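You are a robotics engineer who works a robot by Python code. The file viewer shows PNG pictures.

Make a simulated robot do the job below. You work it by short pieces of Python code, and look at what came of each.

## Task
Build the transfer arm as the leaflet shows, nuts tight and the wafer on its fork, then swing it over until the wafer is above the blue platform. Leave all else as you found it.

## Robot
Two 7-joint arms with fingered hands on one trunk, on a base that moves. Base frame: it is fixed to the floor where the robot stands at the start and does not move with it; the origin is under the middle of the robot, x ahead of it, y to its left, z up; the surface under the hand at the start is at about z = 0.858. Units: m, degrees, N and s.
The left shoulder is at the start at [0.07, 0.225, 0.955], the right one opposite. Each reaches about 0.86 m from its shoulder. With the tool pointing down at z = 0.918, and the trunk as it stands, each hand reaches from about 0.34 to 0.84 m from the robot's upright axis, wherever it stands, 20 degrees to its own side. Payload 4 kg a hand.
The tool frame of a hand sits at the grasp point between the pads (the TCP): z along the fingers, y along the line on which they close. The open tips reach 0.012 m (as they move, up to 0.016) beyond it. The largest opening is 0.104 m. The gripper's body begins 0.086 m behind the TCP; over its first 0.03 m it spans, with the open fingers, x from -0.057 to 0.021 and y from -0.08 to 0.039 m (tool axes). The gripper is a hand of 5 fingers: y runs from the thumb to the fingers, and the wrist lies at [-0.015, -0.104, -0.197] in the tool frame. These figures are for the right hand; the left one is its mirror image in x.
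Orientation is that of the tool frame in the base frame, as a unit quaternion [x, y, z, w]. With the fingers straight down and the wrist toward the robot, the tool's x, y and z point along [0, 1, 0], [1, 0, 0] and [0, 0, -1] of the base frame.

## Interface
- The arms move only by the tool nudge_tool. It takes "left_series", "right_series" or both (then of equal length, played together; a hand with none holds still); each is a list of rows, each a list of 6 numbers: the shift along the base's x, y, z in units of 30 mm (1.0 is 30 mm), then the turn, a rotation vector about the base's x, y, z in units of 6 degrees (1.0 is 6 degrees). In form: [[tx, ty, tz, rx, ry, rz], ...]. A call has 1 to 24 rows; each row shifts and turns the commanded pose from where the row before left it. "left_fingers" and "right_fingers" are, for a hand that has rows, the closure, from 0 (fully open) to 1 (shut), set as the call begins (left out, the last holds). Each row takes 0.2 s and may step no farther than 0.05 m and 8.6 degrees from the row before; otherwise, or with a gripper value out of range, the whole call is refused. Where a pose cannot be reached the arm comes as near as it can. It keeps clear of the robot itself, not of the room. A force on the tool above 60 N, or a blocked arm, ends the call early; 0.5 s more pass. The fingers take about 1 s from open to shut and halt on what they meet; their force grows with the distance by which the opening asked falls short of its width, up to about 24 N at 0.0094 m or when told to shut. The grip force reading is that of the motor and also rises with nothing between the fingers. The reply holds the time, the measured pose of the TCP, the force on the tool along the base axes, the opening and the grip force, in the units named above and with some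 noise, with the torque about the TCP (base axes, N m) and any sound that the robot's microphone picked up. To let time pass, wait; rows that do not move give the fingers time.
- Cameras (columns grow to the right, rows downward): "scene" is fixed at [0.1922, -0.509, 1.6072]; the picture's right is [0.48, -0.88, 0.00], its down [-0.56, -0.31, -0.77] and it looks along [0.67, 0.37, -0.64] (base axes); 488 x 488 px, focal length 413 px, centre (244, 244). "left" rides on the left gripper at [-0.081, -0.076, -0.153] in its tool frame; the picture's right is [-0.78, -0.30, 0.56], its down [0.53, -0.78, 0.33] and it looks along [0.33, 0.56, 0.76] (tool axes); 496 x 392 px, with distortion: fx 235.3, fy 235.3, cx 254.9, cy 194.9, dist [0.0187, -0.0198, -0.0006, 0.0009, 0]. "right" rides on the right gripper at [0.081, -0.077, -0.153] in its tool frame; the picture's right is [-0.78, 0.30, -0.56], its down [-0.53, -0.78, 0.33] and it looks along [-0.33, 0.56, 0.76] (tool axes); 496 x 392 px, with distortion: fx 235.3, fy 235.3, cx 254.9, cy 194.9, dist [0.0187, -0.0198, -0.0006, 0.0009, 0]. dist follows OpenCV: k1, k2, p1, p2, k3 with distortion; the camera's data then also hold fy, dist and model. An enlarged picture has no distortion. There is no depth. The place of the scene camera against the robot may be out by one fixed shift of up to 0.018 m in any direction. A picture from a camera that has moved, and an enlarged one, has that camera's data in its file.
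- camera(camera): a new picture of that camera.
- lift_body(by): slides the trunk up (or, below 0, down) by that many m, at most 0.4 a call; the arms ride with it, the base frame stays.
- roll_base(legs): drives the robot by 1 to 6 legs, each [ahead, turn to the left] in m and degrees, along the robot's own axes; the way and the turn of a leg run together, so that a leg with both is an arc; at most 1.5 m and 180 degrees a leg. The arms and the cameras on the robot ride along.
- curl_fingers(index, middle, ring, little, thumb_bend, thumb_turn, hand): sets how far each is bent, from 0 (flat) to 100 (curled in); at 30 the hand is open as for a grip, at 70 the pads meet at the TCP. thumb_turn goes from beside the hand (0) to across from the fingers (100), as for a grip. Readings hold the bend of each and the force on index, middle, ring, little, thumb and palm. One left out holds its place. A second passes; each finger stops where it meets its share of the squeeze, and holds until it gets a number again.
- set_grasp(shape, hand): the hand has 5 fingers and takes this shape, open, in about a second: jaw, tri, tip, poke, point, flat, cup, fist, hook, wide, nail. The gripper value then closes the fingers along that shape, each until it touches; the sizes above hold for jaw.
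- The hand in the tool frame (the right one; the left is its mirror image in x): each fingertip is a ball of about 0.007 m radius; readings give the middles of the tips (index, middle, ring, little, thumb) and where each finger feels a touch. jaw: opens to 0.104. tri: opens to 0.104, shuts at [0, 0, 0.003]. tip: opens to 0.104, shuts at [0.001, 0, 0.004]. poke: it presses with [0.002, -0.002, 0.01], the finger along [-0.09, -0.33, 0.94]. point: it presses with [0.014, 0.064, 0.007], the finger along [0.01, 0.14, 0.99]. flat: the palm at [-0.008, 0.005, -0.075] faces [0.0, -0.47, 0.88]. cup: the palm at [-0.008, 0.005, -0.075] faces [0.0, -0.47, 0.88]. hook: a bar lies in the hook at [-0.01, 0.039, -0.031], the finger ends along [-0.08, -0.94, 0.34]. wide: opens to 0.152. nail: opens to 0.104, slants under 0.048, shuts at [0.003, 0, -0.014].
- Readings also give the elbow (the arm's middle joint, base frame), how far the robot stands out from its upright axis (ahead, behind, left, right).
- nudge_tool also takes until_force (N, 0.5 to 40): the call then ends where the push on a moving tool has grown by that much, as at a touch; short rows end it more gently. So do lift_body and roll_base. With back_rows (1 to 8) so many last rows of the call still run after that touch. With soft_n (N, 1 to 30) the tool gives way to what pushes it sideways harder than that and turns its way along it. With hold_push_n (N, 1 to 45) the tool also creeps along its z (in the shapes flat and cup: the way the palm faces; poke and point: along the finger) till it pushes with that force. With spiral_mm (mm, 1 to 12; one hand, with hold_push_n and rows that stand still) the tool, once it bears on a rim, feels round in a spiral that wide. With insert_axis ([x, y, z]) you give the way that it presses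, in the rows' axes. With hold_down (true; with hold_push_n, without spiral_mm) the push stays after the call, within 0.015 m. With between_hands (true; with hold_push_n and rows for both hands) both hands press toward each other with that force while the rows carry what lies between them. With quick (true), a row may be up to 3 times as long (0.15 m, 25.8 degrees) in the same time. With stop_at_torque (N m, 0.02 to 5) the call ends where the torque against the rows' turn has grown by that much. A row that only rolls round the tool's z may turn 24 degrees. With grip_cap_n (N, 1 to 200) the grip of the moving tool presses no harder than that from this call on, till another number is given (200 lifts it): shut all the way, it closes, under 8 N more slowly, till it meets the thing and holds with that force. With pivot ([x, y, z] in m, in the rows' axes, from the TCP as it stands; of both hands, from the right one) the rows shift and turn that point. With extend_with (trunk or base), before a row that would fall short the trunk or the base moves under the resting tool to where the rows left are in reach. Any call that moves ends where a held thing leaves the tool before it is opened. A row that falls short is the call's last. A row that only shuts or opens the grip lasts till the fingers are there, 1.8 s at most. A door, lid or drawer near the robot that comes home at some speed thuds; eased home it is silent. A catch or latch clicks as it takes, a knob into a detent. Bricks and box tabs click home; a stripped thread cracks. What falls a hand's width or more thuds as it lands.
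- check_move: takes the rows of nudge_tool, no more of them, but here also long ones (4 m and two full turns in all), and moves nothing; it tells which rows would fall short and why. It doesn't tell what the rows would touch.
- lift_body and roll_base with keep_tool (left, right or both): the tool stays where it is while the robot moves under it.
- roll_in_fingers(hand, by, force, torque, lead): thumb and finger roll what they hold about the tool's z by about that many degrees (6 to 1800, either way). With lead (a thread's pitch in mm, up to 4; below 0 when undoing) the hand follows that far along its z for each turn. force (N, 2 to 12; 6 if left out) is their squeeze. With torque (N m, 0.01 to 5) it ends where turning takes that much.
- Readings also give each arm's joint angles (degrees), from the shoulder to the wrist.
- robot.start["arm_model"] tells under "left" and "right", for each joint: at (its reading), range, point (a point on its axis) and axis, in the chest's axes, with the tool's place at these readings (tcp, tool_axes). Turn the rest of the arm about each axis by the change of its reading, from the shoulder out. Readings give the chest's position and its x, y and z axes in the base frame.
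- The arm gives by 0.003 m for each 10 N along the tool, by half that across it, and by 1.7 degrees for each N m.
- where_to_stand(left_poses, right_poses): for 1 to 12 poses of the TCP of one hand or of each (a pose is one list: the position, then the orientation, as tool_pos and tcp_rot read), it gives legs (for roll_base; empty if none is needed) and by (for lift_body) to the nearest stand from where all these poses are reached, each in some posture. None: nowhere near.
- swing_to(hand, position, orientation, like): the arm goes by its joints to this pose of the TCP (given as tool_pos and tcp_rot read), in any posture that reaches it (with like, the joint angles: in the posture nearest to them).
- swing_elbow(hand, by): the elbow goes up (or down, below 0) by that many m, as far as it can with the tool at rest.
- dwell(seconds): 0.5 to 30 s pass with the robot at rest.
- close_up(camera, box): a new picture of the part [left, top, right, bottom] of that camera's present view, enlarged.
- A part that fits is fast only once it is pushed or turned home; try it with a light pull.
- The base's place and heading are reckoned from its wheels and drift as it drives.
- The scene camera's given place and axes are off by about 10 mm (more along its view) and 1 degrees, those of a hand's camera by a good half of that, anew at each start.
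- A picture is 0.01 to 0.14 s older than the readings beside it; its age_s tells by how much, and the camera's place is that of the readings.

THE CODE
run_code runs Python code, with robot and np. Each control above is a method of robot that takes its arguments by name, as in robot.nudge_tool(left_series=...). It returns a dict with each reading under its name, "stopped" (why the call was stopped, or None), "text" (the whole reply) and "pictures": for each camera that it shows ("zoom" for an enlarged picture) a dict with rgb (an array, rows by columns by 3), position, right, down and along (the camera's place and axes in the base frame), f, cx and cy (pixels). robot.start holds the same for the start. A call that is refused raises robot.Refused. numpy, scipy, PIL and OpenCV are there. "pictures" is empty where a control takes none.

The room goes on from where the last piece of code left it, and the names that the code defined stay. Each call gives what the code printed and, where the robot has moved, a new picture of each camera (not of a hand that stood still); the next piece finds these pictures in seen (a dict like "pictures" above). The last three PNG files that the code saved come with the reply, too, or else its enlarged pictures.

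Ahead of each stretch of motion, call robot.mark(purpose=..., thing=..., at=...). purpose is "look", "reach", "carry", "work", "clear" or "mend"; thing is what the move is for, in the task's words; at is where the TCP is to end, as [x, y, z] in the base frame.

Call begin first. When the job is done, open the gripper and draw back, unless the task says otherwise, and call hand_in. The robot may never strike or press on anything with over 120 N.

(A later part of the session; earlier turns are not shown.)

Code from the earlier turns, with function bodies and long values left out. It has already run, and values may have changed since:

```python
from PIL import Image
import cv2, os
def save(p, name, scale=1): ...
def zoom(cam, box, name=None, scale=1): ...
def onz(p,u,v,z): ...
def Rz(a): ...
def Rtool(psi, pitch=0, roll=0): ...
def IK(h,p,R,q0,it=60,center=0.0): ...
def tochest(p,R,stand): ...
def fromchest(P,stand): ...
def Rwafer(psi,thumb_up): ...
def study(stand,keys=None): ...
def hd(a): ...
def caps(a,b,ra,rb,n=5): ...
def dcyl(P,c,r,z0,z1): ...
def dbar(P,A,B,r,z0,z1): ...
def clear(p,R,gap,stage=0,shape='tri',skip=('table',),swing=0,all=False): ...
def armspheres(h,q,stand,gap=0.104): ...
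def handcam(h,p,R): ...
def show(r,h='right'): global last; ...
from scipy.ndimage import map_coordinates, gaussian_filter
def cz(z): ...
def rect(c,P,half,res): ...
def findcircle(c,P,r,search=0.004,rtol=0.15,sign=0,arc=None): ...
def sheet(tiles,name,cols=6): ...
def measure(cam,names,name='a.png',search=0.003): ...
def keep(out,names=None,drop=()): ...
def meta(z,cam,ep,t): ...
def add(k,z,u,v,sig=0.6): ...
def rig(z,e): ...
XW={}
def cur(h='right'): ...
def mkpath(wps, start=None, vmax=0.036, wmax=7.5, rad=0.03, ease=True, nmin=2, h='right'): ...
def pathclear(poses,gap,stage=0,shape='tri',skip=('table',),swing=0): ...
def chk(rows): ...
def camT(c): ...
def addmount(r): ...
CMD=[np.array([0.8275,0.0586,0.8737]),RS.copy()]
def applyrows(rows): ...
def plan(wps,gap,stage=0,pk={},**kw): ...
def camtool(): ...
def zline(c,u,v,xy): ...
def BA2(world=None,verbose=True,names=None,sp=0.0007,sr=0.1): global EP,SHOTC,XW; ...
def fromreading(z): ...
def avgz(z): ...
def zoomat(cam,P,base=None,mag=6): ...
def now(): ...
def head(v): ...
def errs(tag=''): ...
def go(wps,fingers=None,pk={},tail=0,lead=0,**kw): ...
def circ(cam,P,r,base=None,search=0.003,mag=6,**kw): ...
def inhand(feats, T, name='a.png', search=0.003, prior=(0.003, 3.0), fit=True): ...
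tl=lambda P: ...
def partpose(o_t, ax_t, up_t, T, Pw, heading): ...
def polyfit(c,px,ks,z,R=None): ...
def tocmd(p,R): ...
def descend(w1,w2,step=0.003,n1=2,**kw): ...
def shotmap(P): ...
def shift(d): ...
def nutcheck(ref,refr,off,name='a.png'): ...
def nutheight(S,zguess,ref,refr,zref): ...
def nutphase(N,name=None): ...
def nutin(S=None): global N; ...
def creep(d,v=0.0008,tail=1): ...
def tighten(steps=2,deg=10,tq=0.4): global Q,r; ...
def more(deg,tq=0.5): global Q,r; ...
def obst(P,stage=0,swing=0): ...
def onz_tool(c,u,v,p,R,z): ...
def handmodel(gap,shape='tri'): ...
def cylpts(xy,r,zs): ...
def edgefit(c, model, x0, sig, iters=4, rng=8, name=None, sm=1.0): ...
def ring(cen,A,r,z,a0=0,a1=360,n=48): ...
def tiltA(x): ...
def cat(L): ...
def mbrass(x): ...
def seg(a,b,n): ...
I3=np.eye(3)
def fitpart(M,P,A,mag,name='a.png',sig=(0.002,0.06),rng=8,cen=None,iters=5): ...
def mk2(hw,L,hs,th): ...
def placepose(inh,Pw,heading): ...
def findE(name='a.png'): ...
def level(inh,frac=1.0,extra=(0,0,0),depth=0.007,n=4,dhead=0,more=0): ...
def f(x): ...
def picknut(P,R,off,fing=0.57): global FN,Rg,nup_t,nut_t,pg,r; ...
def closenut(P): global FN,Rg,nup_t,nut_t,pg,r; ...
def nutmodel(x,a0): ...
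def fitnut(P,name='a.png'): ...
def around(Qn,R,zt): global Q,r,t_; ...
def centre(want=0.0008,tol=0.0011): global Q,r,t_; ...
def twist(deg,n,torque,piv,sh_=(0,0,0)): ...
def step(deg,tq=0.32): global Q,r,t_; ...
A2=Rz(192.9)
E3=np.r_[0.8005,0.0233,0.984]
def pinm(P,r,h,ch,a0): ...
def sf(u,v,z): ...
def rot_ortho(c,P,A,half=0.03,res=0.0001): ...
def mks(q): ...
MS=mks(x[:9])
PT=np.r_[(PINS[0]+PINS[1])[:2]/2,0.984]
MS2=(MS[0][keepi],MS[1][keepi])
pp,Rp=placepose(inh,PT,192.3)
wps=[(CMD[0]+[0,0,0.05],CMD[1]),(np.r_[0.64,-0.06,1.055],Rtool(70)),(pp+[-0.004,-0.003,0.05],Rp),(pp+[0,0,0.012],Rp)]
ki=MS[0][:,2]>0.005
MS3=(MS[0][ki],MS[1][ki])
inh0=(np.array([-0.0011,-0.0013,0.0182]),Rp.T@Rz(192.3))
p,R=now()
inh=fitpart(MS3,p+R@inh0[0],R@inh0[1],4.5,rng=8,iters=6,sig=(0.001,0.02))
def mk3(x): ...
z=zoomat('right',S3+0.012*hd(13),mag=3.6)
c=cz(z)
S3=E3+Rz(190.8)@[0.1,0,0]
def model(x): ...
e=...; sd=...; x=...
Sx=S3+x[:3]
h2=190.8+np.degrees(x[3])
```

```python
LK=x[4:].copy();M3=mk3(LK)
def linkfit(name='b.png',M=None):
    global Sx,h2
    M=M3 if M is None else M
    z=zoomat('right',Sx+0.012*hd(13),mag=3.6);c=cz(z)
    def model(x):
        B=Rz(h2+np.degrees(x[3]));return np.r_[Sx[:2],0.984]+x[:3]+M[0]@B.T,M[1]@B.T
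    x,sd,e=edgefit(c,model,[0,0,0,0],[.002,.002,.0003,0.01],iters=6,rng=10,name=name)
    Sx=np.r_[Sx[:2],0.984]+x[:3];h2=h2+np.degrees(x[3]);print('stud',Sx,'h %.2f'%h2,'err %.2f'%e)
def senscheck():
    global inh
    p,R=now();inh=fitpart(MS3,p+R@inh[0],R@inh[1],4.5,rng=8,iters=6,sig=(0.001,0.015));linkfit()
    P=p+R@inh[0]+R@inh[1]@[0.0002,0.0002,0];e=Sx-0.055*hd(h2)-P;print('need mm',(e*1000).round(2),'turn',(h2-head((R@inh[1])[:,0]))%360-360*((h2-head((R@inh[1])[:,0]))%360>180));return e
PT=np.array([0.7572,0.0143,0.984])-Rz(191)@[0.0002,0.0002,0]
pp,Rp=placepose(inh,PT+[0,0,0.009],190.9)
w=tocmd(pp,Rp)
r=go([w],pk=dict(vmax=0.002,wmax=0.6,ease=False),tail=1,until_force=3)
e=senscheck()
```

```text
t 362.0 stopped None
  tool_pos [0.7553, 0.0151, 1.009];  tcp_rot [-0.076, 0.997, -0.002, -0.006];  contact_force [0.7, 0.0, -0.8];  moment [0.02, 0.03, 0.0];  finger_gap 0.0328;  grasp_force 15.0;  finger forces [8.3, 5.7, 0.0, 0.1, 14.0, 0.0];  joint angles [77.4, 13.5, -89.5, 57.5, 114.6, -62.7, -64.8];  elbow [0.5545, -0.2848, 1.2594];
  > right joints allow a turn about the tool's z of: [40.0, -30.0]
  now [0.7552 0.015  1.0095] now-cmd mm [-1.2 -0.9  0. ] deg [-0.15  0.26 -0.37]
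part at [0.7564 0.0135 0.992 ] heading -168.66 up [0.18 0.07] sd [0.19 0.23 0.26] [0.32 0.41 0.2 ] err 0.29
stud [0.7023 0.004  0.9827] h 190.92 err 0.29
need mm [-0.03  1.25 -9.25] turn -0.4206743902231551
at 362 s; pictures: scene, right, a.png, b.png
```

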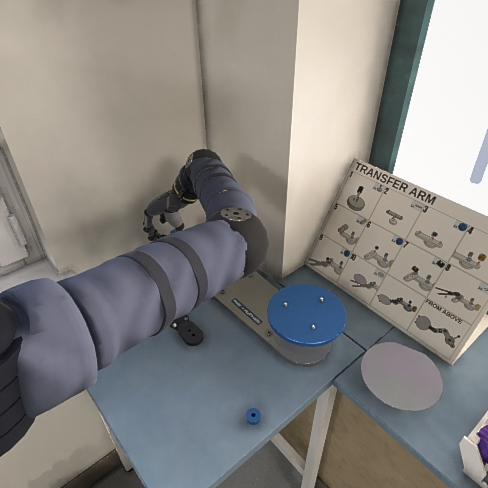

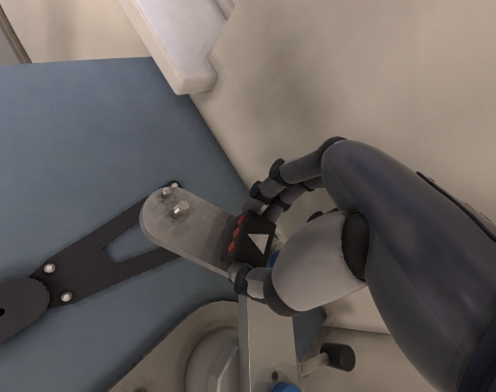

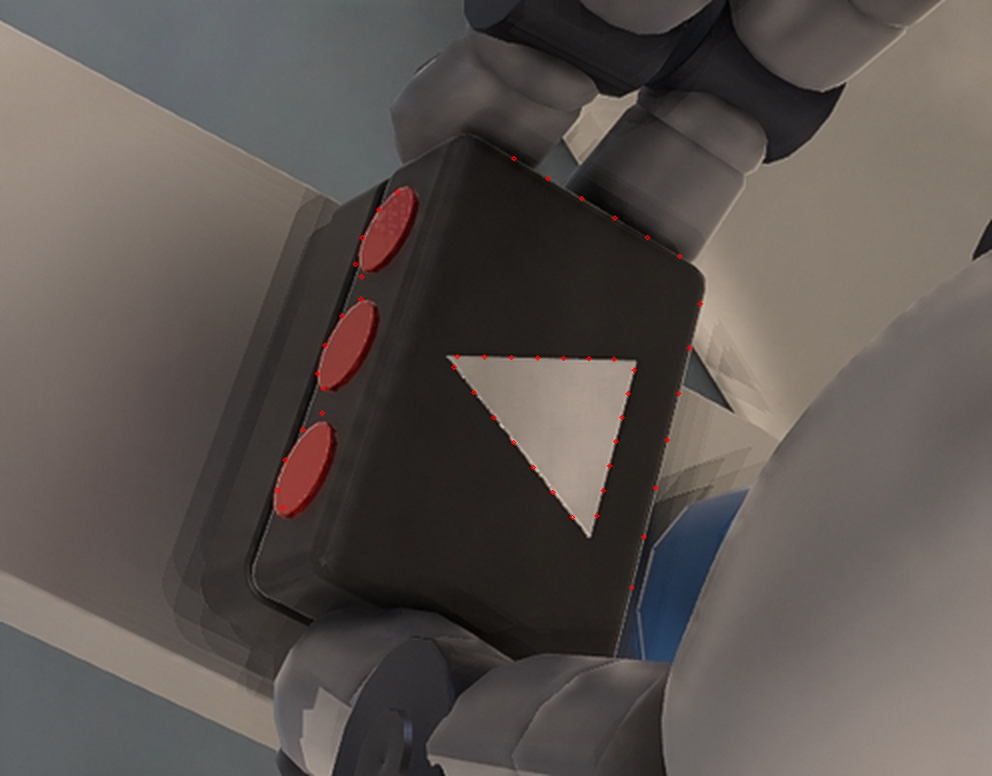

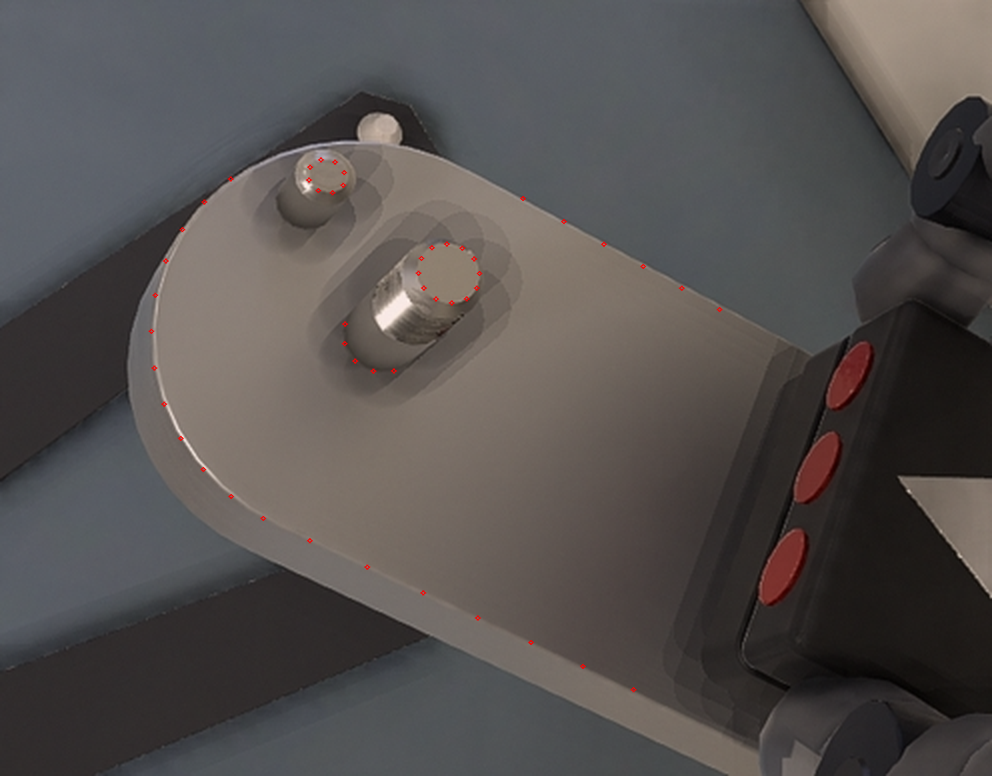

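```python
w1=shift([0,0.0009,-0.0005]);w2=(w1[0]+[0,0,-0.012],w1[1])
r=descend(w1,w2,step=0.0015,until_force=5)
e=senscheck()
```

```text
t 363.8 stopped stopped in row 7 (right hand): the force on the tool changed by as much as was asked; the commanded pose now lies on the row's line, as far along as the tool got
  tool_pos [0.7552, 0.0159, 1.0079];  tcp_rot [-0.076, 0.997, -0.002, -0.006];  contact_force [0.5, 0.7, 1.5];  moment [-0.02, 0.01, 0.01];  finger_gap 0.0323;  grasp_force 14.5;  finger forces [8.8, 6.4, 0.0, 0.0, 14.8, 0.1];  joint angles [77.1, 13.2, -89.3, 57.0, 114.4, -62.8, -65.1];  elbow [0.5563, -0.2839, 1.2568];
  > right joints allow a turn about the tool's z of: [40.0, -30.0]
  > stopped in row 7 (right hand): the force on the tool changed by as much as was asked; the commanded pose now lies on the row's line, as far along as the tool got
  now [0.7559 0.016  1.0084] now-cmd mm [0. 0. 0.] deg [0. 0. 0.]
part at [0.7572 0.0147 0.9907] heading -169.11 up [-0.59 -0.56] sd [0.2  0.21 0.23] [0.32 0.43 0.21] err 0.29
stud [0.7027 0.0037 0.9835] h 191.02 err 0.27
need mm [-0.31 -0.25 -7.18] turn 0.12652946678934995
at 364 s; pictures: scene, a.png, b.png
```

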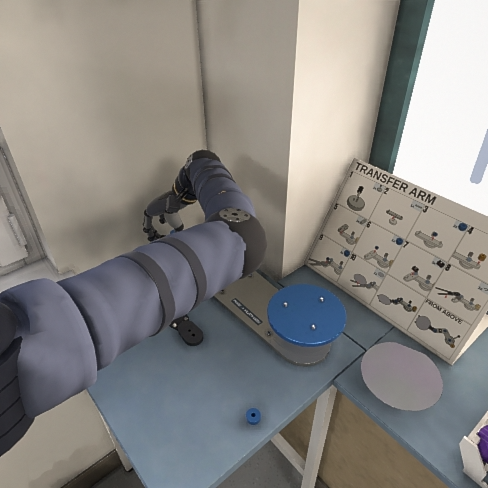

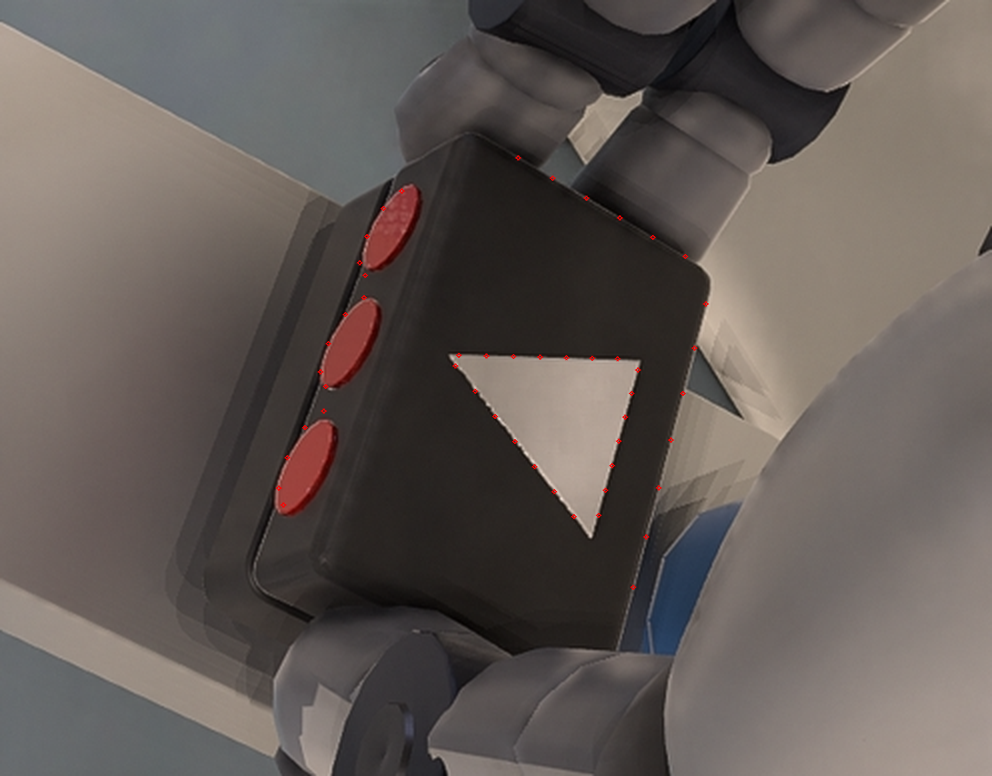

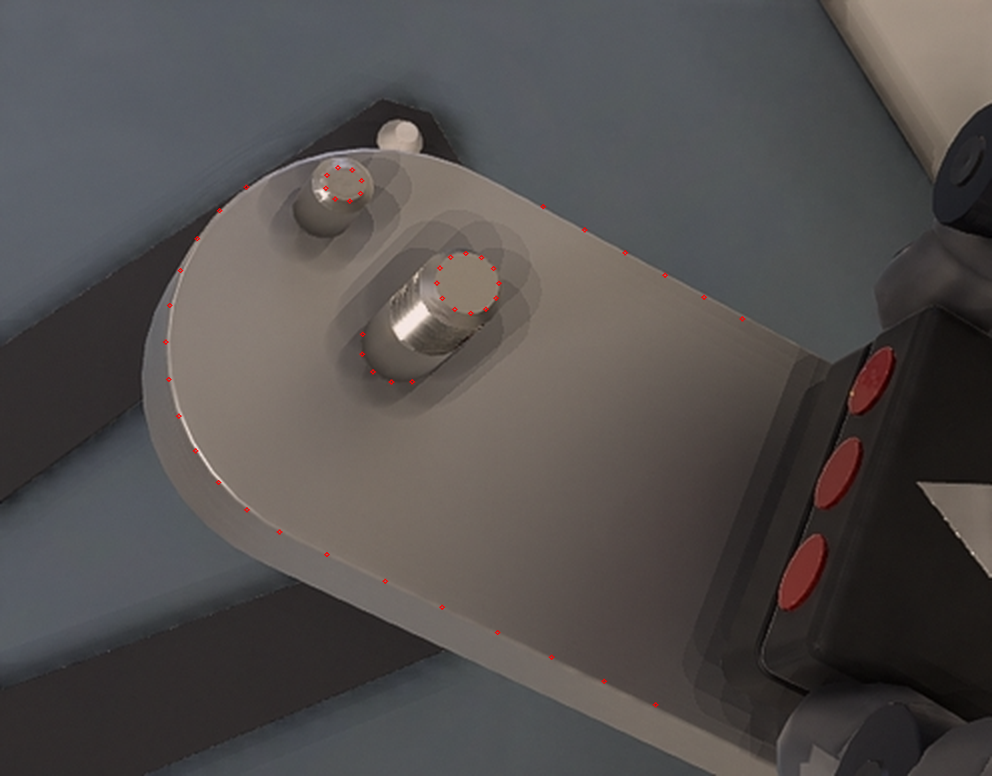

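```python
z7=zoom('scene',[385,245,465,325],'a.png',2)
z8=zoom('scene',[400,295,480,375],'b.png',2)
z9=zoom('scene',[360,270,440,350],'c.png',2)
```

```text
at 364 s; pictures: a.png, b.png, c.png
```

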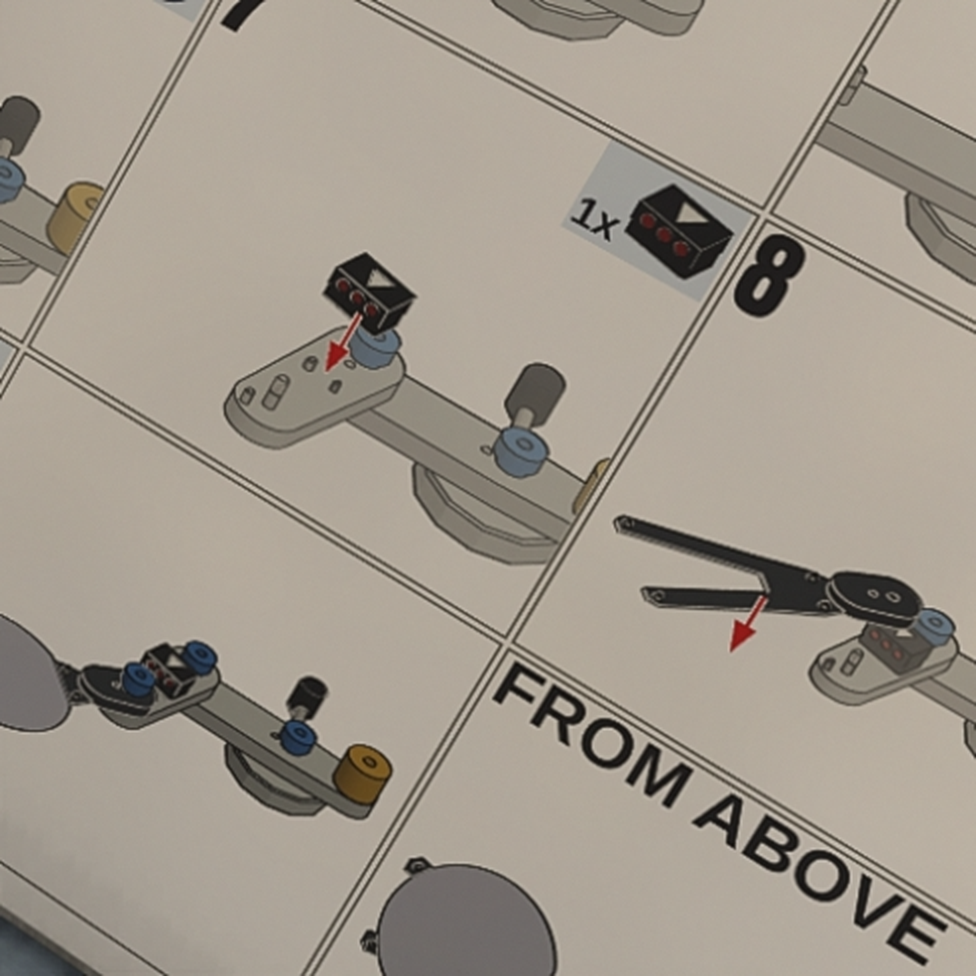

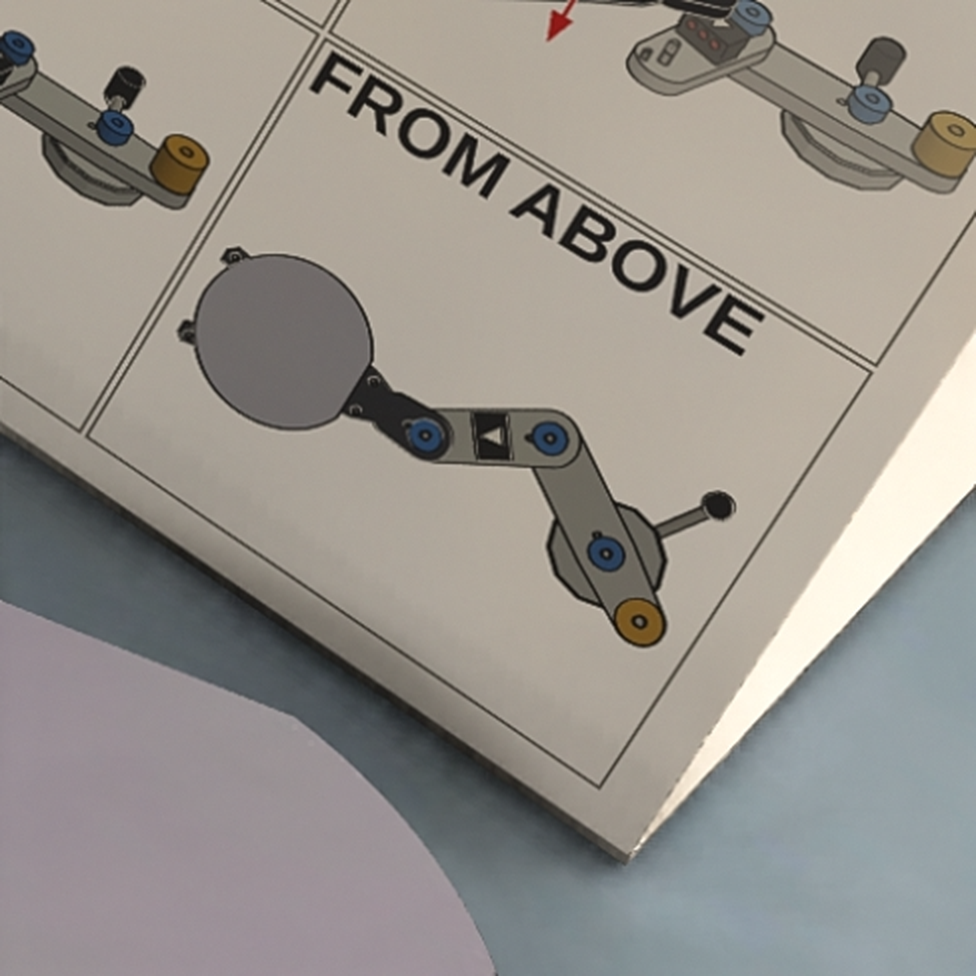

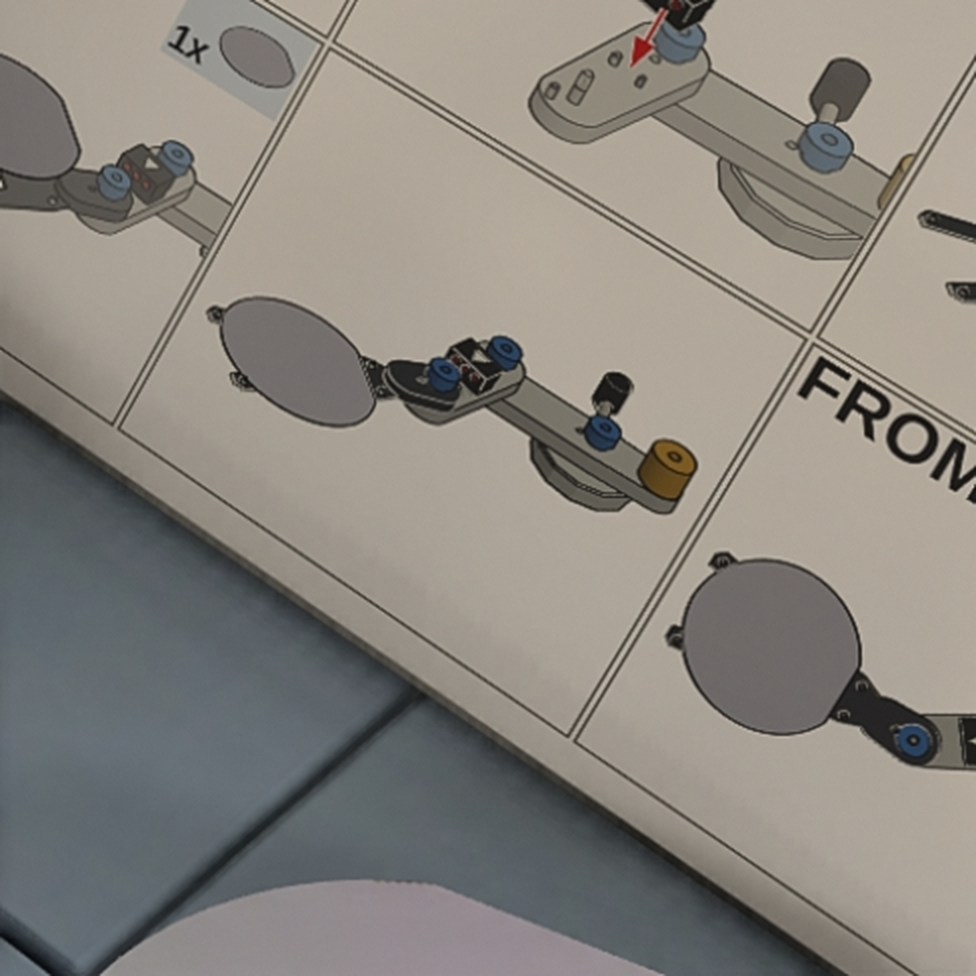

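```python
acc=[]
for i in range(8):
    acc.append(zoom('scene',[400,295,480,375])['rgb'].astype(float))
im=np.mean(acc,0)
crop=im[195:242,200:296]
big=cv2.resize(crop,None,fx=12,fy=12,interpolation=cv2.INTER_CUBIC)
Image.fromarray(np.clip(big*1.4,0,255).astype(np.uint8)).save('a.png')
print(z8['rgb'].shape)
# profile along the nut-to-nut line
blue=np.clip(im[...,2]-im[...,0]-10,0,None)
def cen(u,v,r=11):
    yy,xx=np.mgrid[:im.shape[0],:im.shape[1]];m=((xx-u)**2+(yy-v)**2<r*r)*blue;return np.array([(m*xx).sum(),(m*yy).sum()])/m.sum()
a=cen(275,219);b_=cen(212.5,218);print(a,b_)
s=np.linspace(0.25,0.7,46);q=a[None]+s[:,None]*(b_-a)[None]
print(np.c_[s*100,map_coordinates(im.mean(-1),[q[:,1],q[:,0]],order=3)].round(0).T)
```

```text
(488, 488, 3)
[274.5745 218.8095] [212.237  217.3842]
[[ 25.  26.  27.  28.  29.  30.  31.  32.  33.  34.  35.  36.  37.  38.  39.  40.  41.  42.  43.  44.  45.  46.  47.  48.  49.  50.  51.  52.  53.  54.  55.
   56.  57.  58.  59.  60.  61.  62.  63.  64.  65.  66.  67.  68.  69.  70.]
 [105. 104. 106. 108. 109.  94.  67.  72.  88.  59.  26.  27.  58.  77.  69.  99. 152. 159. 150. 151. 153. 157. 164. 163. 152. 140. 126. 109.  86.  68.  61.
   48.  31.  26.  39.  57.  50.  49.  86. 112. 108. 105. 104. 103. 103. 104.]]
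at 364 s; pictures: a.png
```

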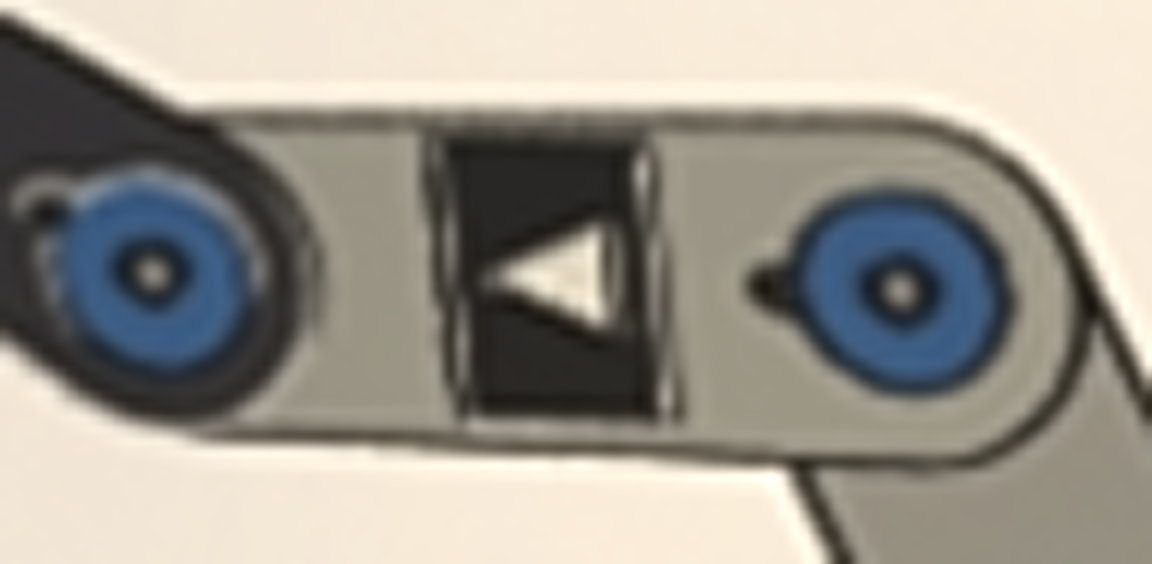

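```python
L2={k:v for k,v in XW.items() if k.startswith('l2')};print(L2)
ks=list(L2)
for i in ks:
    print(i,{j:round(float(np.linalg.norm((L2[i]-L2[j])[:2]))*1000,2) for j in ks})
z=zoomat('right',Sx+0.012*hd(13),mag=3.6);c=cz(z)
def mk4(x):
    hw,hs,pa,pr,hp,tp=x
    Pp=np.r_[pr*np.cos(pa),pr*np.sin(pa),0]
    return cat([seg([-0.04,hw+0.04*tp,0],[0,hw,0],14),ring(np.zeros(3),I3,hw,0,-20,90,24),seg([-0.033,-hw-0.033*tp,0],[-0.004,-hw,0],12),ring(np.zeros(3),I3,0.0029,hs,n=24),ring(np.zeros(3),I3,0.0039,0,10,150,n=10),ring(Pp,I3,0.0018,hp,n=16)])
def model(x):
    B=Rz(h2+np.degrees(x[3]));M=mk4(x[4:]);return np.r_[Sx[:2],0.984]+x[:3]+M[0]@B.T,M[1]@B.T
x,sd,e=edgefit(c,model,np.r_[0,0,0,0,LK,0],[.002,.002,.0003,0.02,.0005,.002,.05,.0005,.002,0.03],iters=6,rng=9,name='b.png');print(np.r_[Sx[:2],0.984]+x[:3],h2+np.degrees(x[3]),x[4:],np.degrees(x[6]),sd,e)
```

```text
{'l2_big': array([ 0.4495, -0.2744,  0.8729]), 'l2_pin': array([ 0.4928, -0.1697,  0.8813]), 'l2_small': array([ 0.4544, -0.2591,  0.873 ]), 'l2_spA': array([ 0.473 , -0.2331,  0.8812]), 'l2_spB': array([ 0.454 , -0.2272,  0.881 ]), 'l2_stud': array([ 0.4799, -0.1791,  0.895 ])}
l2_big {'l2_big': 0.0, 'l2_pin': 113.25, 'l2_small': 16.03, 'l2_spA': 47.52, 'l2_spB': 47.4, 'l2_stud': 100.03}
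l2_pin {'l2_big': 113.25, 'l2_pin': 0.0, 'l2_small': 97.28, 'l2_spA': 66.36, 'l2_spB': 69.33, 'l2_stud': 15.89}
l2_small {'l2_big': 16.03, 'l2_pin': 97.28, 'l2_small': 0.0, 'l2_spA': 32.0, 'l2_spB': 31.92, 'l2_stud': 84.0}
l2_spA {'l2_big': 47.52, 'l2_pin': 66.36, 'l2_small': 32.0, 'l2_spA': 0.0, 'l2_spB': 19.88, 'l2_stud': 54.42}
l2_spB {'l2_big': 47.4, 'l2_pin': 69.33, 'l2_small': 31.92, 'l2_spA': 19.88, 'l2_spB': 0.0, 'l2_stud': 54.65}
l2_stud {'l2_big': 100.03, 'l2_pin': 15.89, 'l2_small': 84.0, 'l2_spA': 54.42, 'l2_spB': 54.65, 'l2_stud': 0.0}
[0.7027 0.0034 0.984 ] 191.4071520398733 [ 0.0219  0.0222 -0.6141  0.0158  0.0086  0.0121] -35.183916725154816 [0.     0.0001 0.0003 0.0024 0.0001 0.0001 0.0325 0.0003 0.0013 0.0024] 0.24864533986230075
at 364 s; pictures: b.png
```

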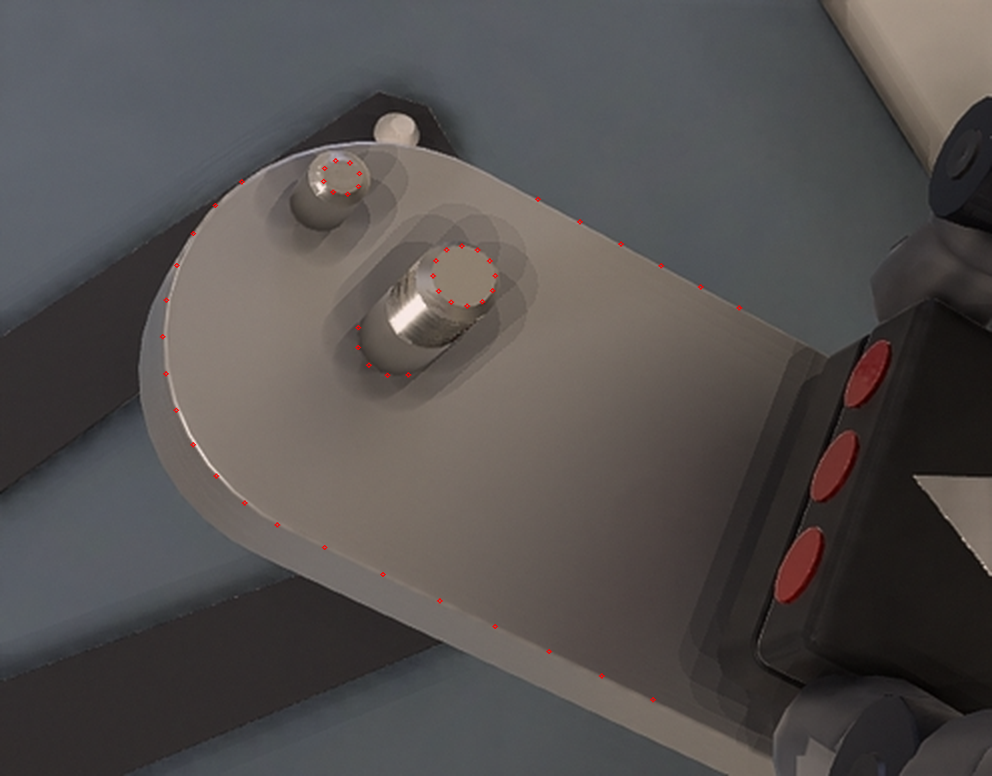

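```python
LK=x[4:].copy();M3=mk4(LK);Sx=np.r_[Sx[:2],0.984]+x[:3];h2=h2+np.degrees(x[3])
def senscheck():
    global inh
    p,R=now();inh=fitpart(MS3,p+R@inh[0],R@inh[1],4.5,rng=8,iters=6,sig=(0.001,0.015));linkfit()
    P=p+R@inh[0]+R@inh[1]@[0.0002,0.0002,0];e=Sx-0.0536*hd(h2)-P;print('need mm',(e*1000).round(2),'turn',(h2-head((R@inh[1])[:,0])+180)%360-180);return e
w1=shift([-0.0026,-0.0008,0]);w2=(w1[0]+[0,0,-0.012],w1[1])
r=descend(w1,w2,step=0.0015,n1=4,until_force=5)
e=senscheck()
```

```text
t 367.0 stopped stopped in row 13 (right hand): the force on the tool changed by as much as was asked; the commanded pose now lies on the row's line, as far along as the tool got
  tool_pos [0.7549, 0.0152, 1.0006];  tcp_rot [-0.076, 0.997, -0.003, -0.006];  contact_force [-0.3, 0.0, 0.4];  moment [-0.02, 0.02, 0.0];  finger_gap 0.0317;  grasp_force 14.7;  finger forces [8.9, 5.8, 0.0, 0.0, 14.7, 0.0];  joint angles [76.3, 13.3, -89.1, 57.2, 113.8, -62.4, -65.2];  elbow [0.5524, -0.282, 1.2511];
  > right joints allow a turn about the tool's z of: [40.0, -30.0]
  > heard: snap
  > stopped in row 13 (right hand): the force on the tool changed by as much as was asked; the commanded pose now lies on the row's line, as far along as the tool got
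  now [0.7548 0.0147 1.0008] now-cmd mm [0. 0. 0.] deg [0. 0. 0.]
part at [0.7553 0.0132 0.9833] heading -169.25 up [ 1.3  -0.35] sd [0.2  0.2  0.24] [0.27 0.44 0.2 ] err 0.27
stud [0.7034 0.003  0.9834] h 191.34 err 0.25
need mm [0.85 0.59 0.15] turn 0.589680270110648
at 367 s; pictures: scene, right, a.png, b.png
```

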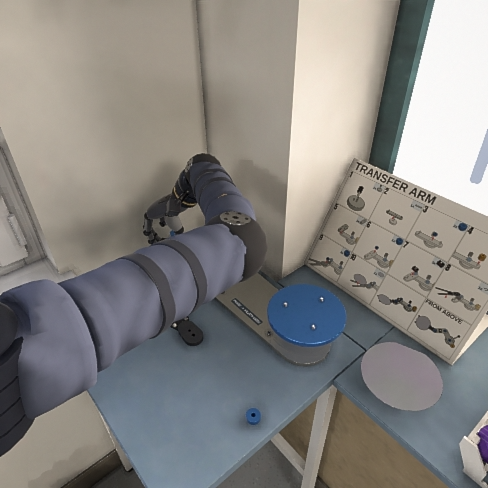

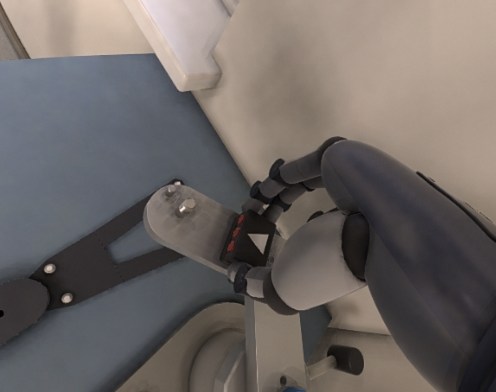

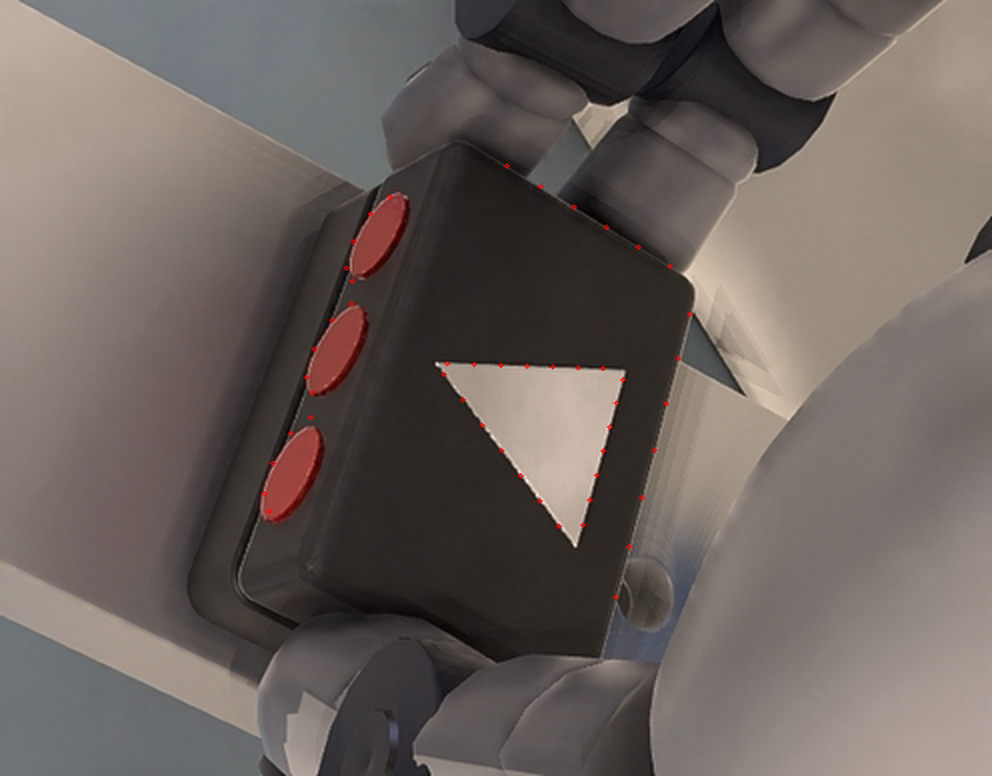

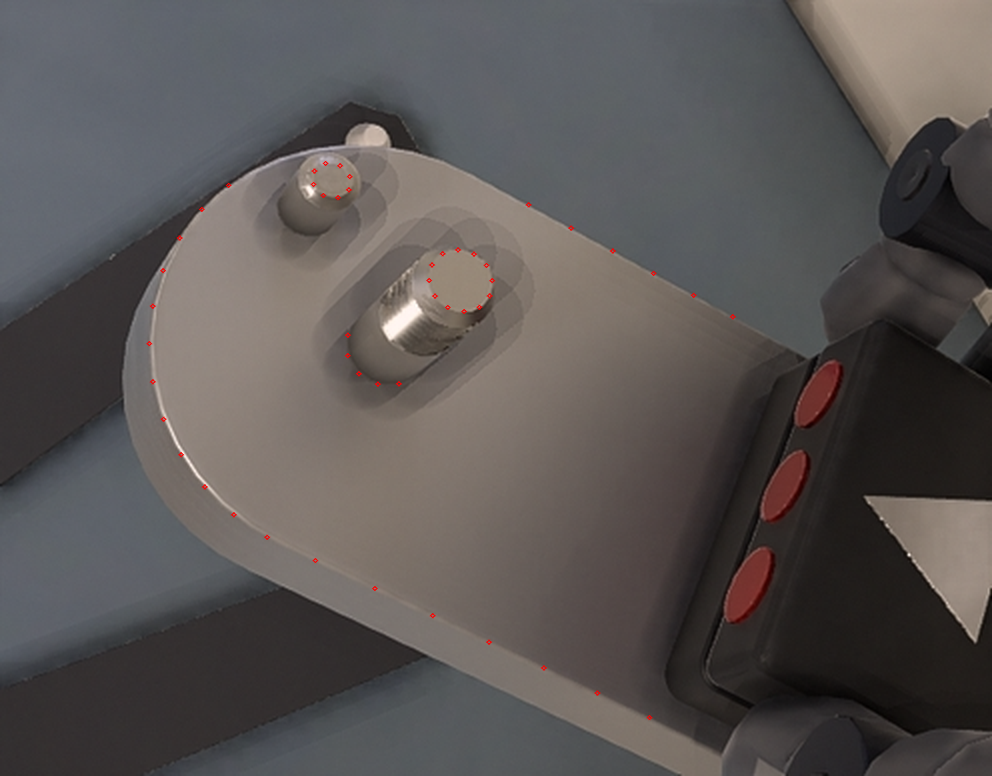

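```python
FH=np.array([0.6448,-0.1197,0.858]);hf=67.0
Rf=Rtool(hf-90);FG=FH+0.012*hd(hf)
print(clear(*now(),0.066,5,all=True))
p0=CMD[0].copy()
wps=[(p0+[0,0,0.04],CMD[1]),(np.r_[0.69,-0.06,1.06],Rtool(45)),(np.r_[FG[:2]+[0.0,0],0.97],Rtool(-15)),(np.r_[FG[:2],0.915],Rf)]
plan(wps,0.066,6,pk=dict(wmax=8))
rows,poses=mkpath(wps+[(np.r_[FG[:2],0.87],Rf)],tuple(CMD),wmax=8);print(len(rows),chk(rows[:24]))
```

```text
{'link1': 0.033, 'link2': 0.012, 'nut2': 0.031}
(0.0119, 'sensor', 0, 19) every row is in reach
 19
20 every row is in reach
right fingertips at the last pose, as now bent (base frame): [[0.673, -0.109, 0.865], [0.666, -0.125, 0.866], [0.634, -0.129, 0.934], [0.63, -0.14, 0.94], [0.625, -0.098, 0.865]]
at 367 s; pictures: scene
```

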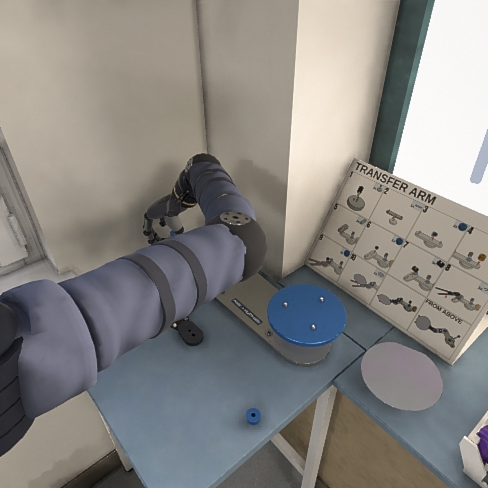

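```python
robot.mark(purpose='clear',thing='sensor',at=(p0+[0,0,0.04]).round(4).tolist())
r=robot.nudge_tool(right_series=[[0]*6]*2,right_fingers=0.38);show(r)
robot.mark(purpose='reach',thing='fork',at=[0.6495,-0.1087,0.87])
r=go(wps,pk=dict(wmax=8),tail=1)
zF3=zoomat('right',FH+0.02*hd(hf)+[0,0,0.01],mag=3.5);save(zF3,'a.png',2)
zF4=zoomat('right',FH+0.12*hd(hf)+[0,0,0.003],mag=1.7);save(zF4,'b.png',2)
```

```text
t 368.7 stopped None
  tool_pos [0.755, 0.0153, 1.0001];  tcp_rot [-0.076, 0.997, -0.002, -0.006];  contact_force [0.2, -0.5, 0.2];  moment [-0.01, 0.0, 0.03];  finger_gap 0.0663;  grasp_force 0.1;  finger forces [0.0, 0.0, 0.1, 0.0, 0.0, 0.1];  joint angles [76.3, 13.3, -89.1, 57.2, 113.8, -62.3, -65.2];  elbow [0.5553, -0.2849, 1.25];
  > right joints allow a turn about the tool's z of: [40.0, -30.0]
t 373.0 stopped None
  tool_pos [0.6499, -0.1078, 0.9153];  tcp_rot [0.835, 0.55, 0.001, -0.001];  contact_force [-0.5, 0.8, 0.5];  moment [-0.04, 0.0, 0.01];  finger_gap 0.0663;  grasp_force 0.2;  finger forces [0.0, 0.0, 0.0, 0.0, 0.0, 0.0];  joint angles [66.2, 29.9, -103.2, 109.1, 26.5, -88.4, 114.2];  elbow [0.5081, -0.3732, 1.2039];
  > right joints allow a turn about the tool's z of: [80.0, -90.0]
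  now [ 0.6498 -0.108   0.9164] now-cmd mm [0.3 0.7 1.4] deg [ 0.1   0.01 -0.27]
at 373 s; pictures: scene, right, a.png, b.png
```

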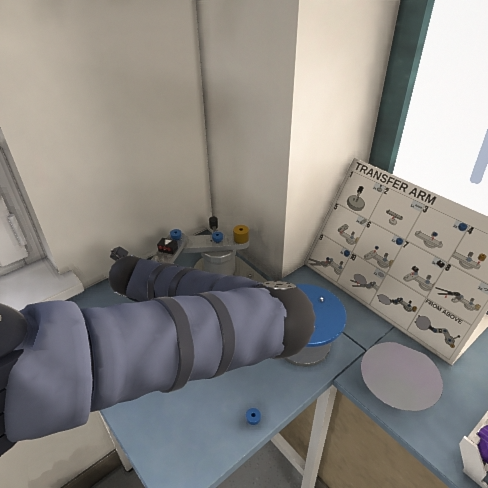

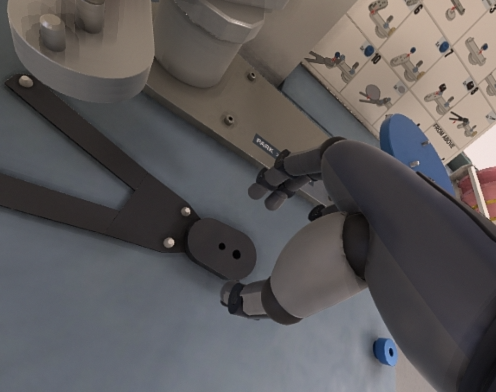

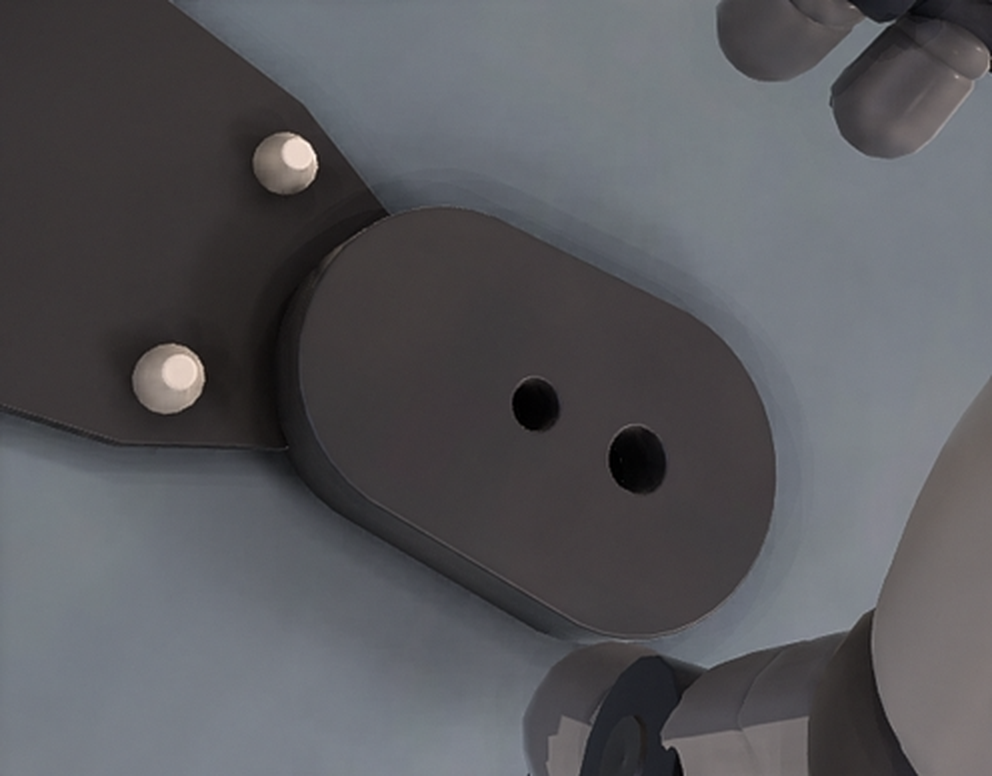

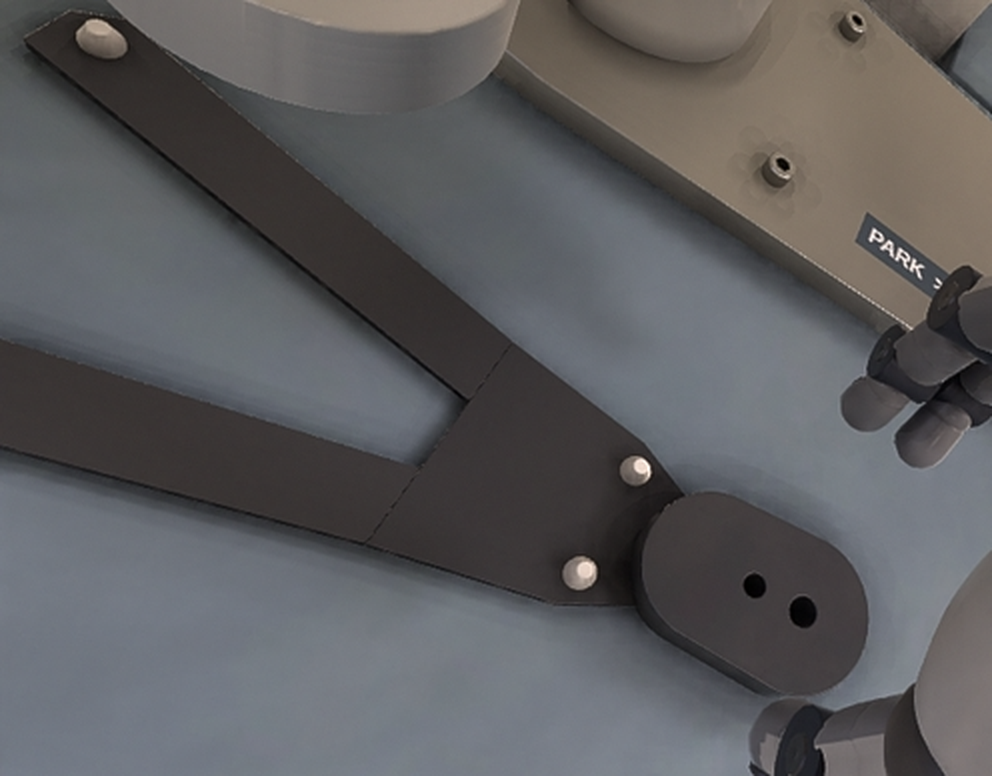

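```python
c=cz(zF3);Af=Rz(hf)
Image.fromarray(np.hstack([rot_ortho(c,FH+0.02*hd(hf)+[0,0,0.0126],Af,0.05,0.000166),rot_ortho(c,FH+0.04*hd(hf)+[0,0,0.003],Af,0.05,0.000166)])).save('a.png')
c4=cz(zF4)
def ff(c,u,v,z): 
    P=onz(c,u/2,v/2,z);return (Af.T@(P-FH)*1000).round(1)
for nm,(u,v,zz) in dict(tipcorner1=(25,42,0.861),tipcorner2=(65,10,0.861),crotchR=(467,399,0.861),crotchL=(424,465,0.861),seamR=(513,344,0.861),seamL=(370,541,0.861),shR=(645,441,0.861),shL=(550,601,0.861),pinR=(635,471,0.861),pinL=(580,573,0.861),tippin=(102,42,0.862),Lin=(0,339,0.861),Lout=(0,445,0.861),Rout=(180,60,0.861)).items():
    print(nm,ff(c4,u,v,zz))
print({k:(Af.T@(v-FH)*1000).round(1) for k,v in XW.items() if k.startswith('f')})
```

```text
tipcorner1 [212.  -30.7   3. ]
tipcorner2 [213.3 -42.4   3. ]
crotchR [100.6  -9.7   3. ]
crotchL [99.6  9.6  3. ]
seamR [ 99.6 -28.9   3. ]
seamL [99.3 29.7  3. ]
shR [ 57.9 -24.3   3. ]
shL [59.1 24.5  3. ]
pinR [ 56.3 -15.2   3. ]
pinL [56.1 15.4  3. ]
tippin [204. -40.   4.]
Lin [172.7  25.6   3. ]
Lout [159.7  42.2   3. ]
Rout [193.4 -47.4   3. ]
{'fk_baseL': array([56.6, 16.4,  9.8]), 'fk_baseR': array([ 56.7, -14.5,   9. ]), 'fk_big': array([ 0. , -0. , 12.6]), 'fk_small': array([16. ,  0.1, 12.6]), 'fk_tipL': array([201.9,  42.7,   9.7]), 'fk_tipR': array([202.6, -39.4,   9.1])}
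at 373 s; pictures: a.png
```

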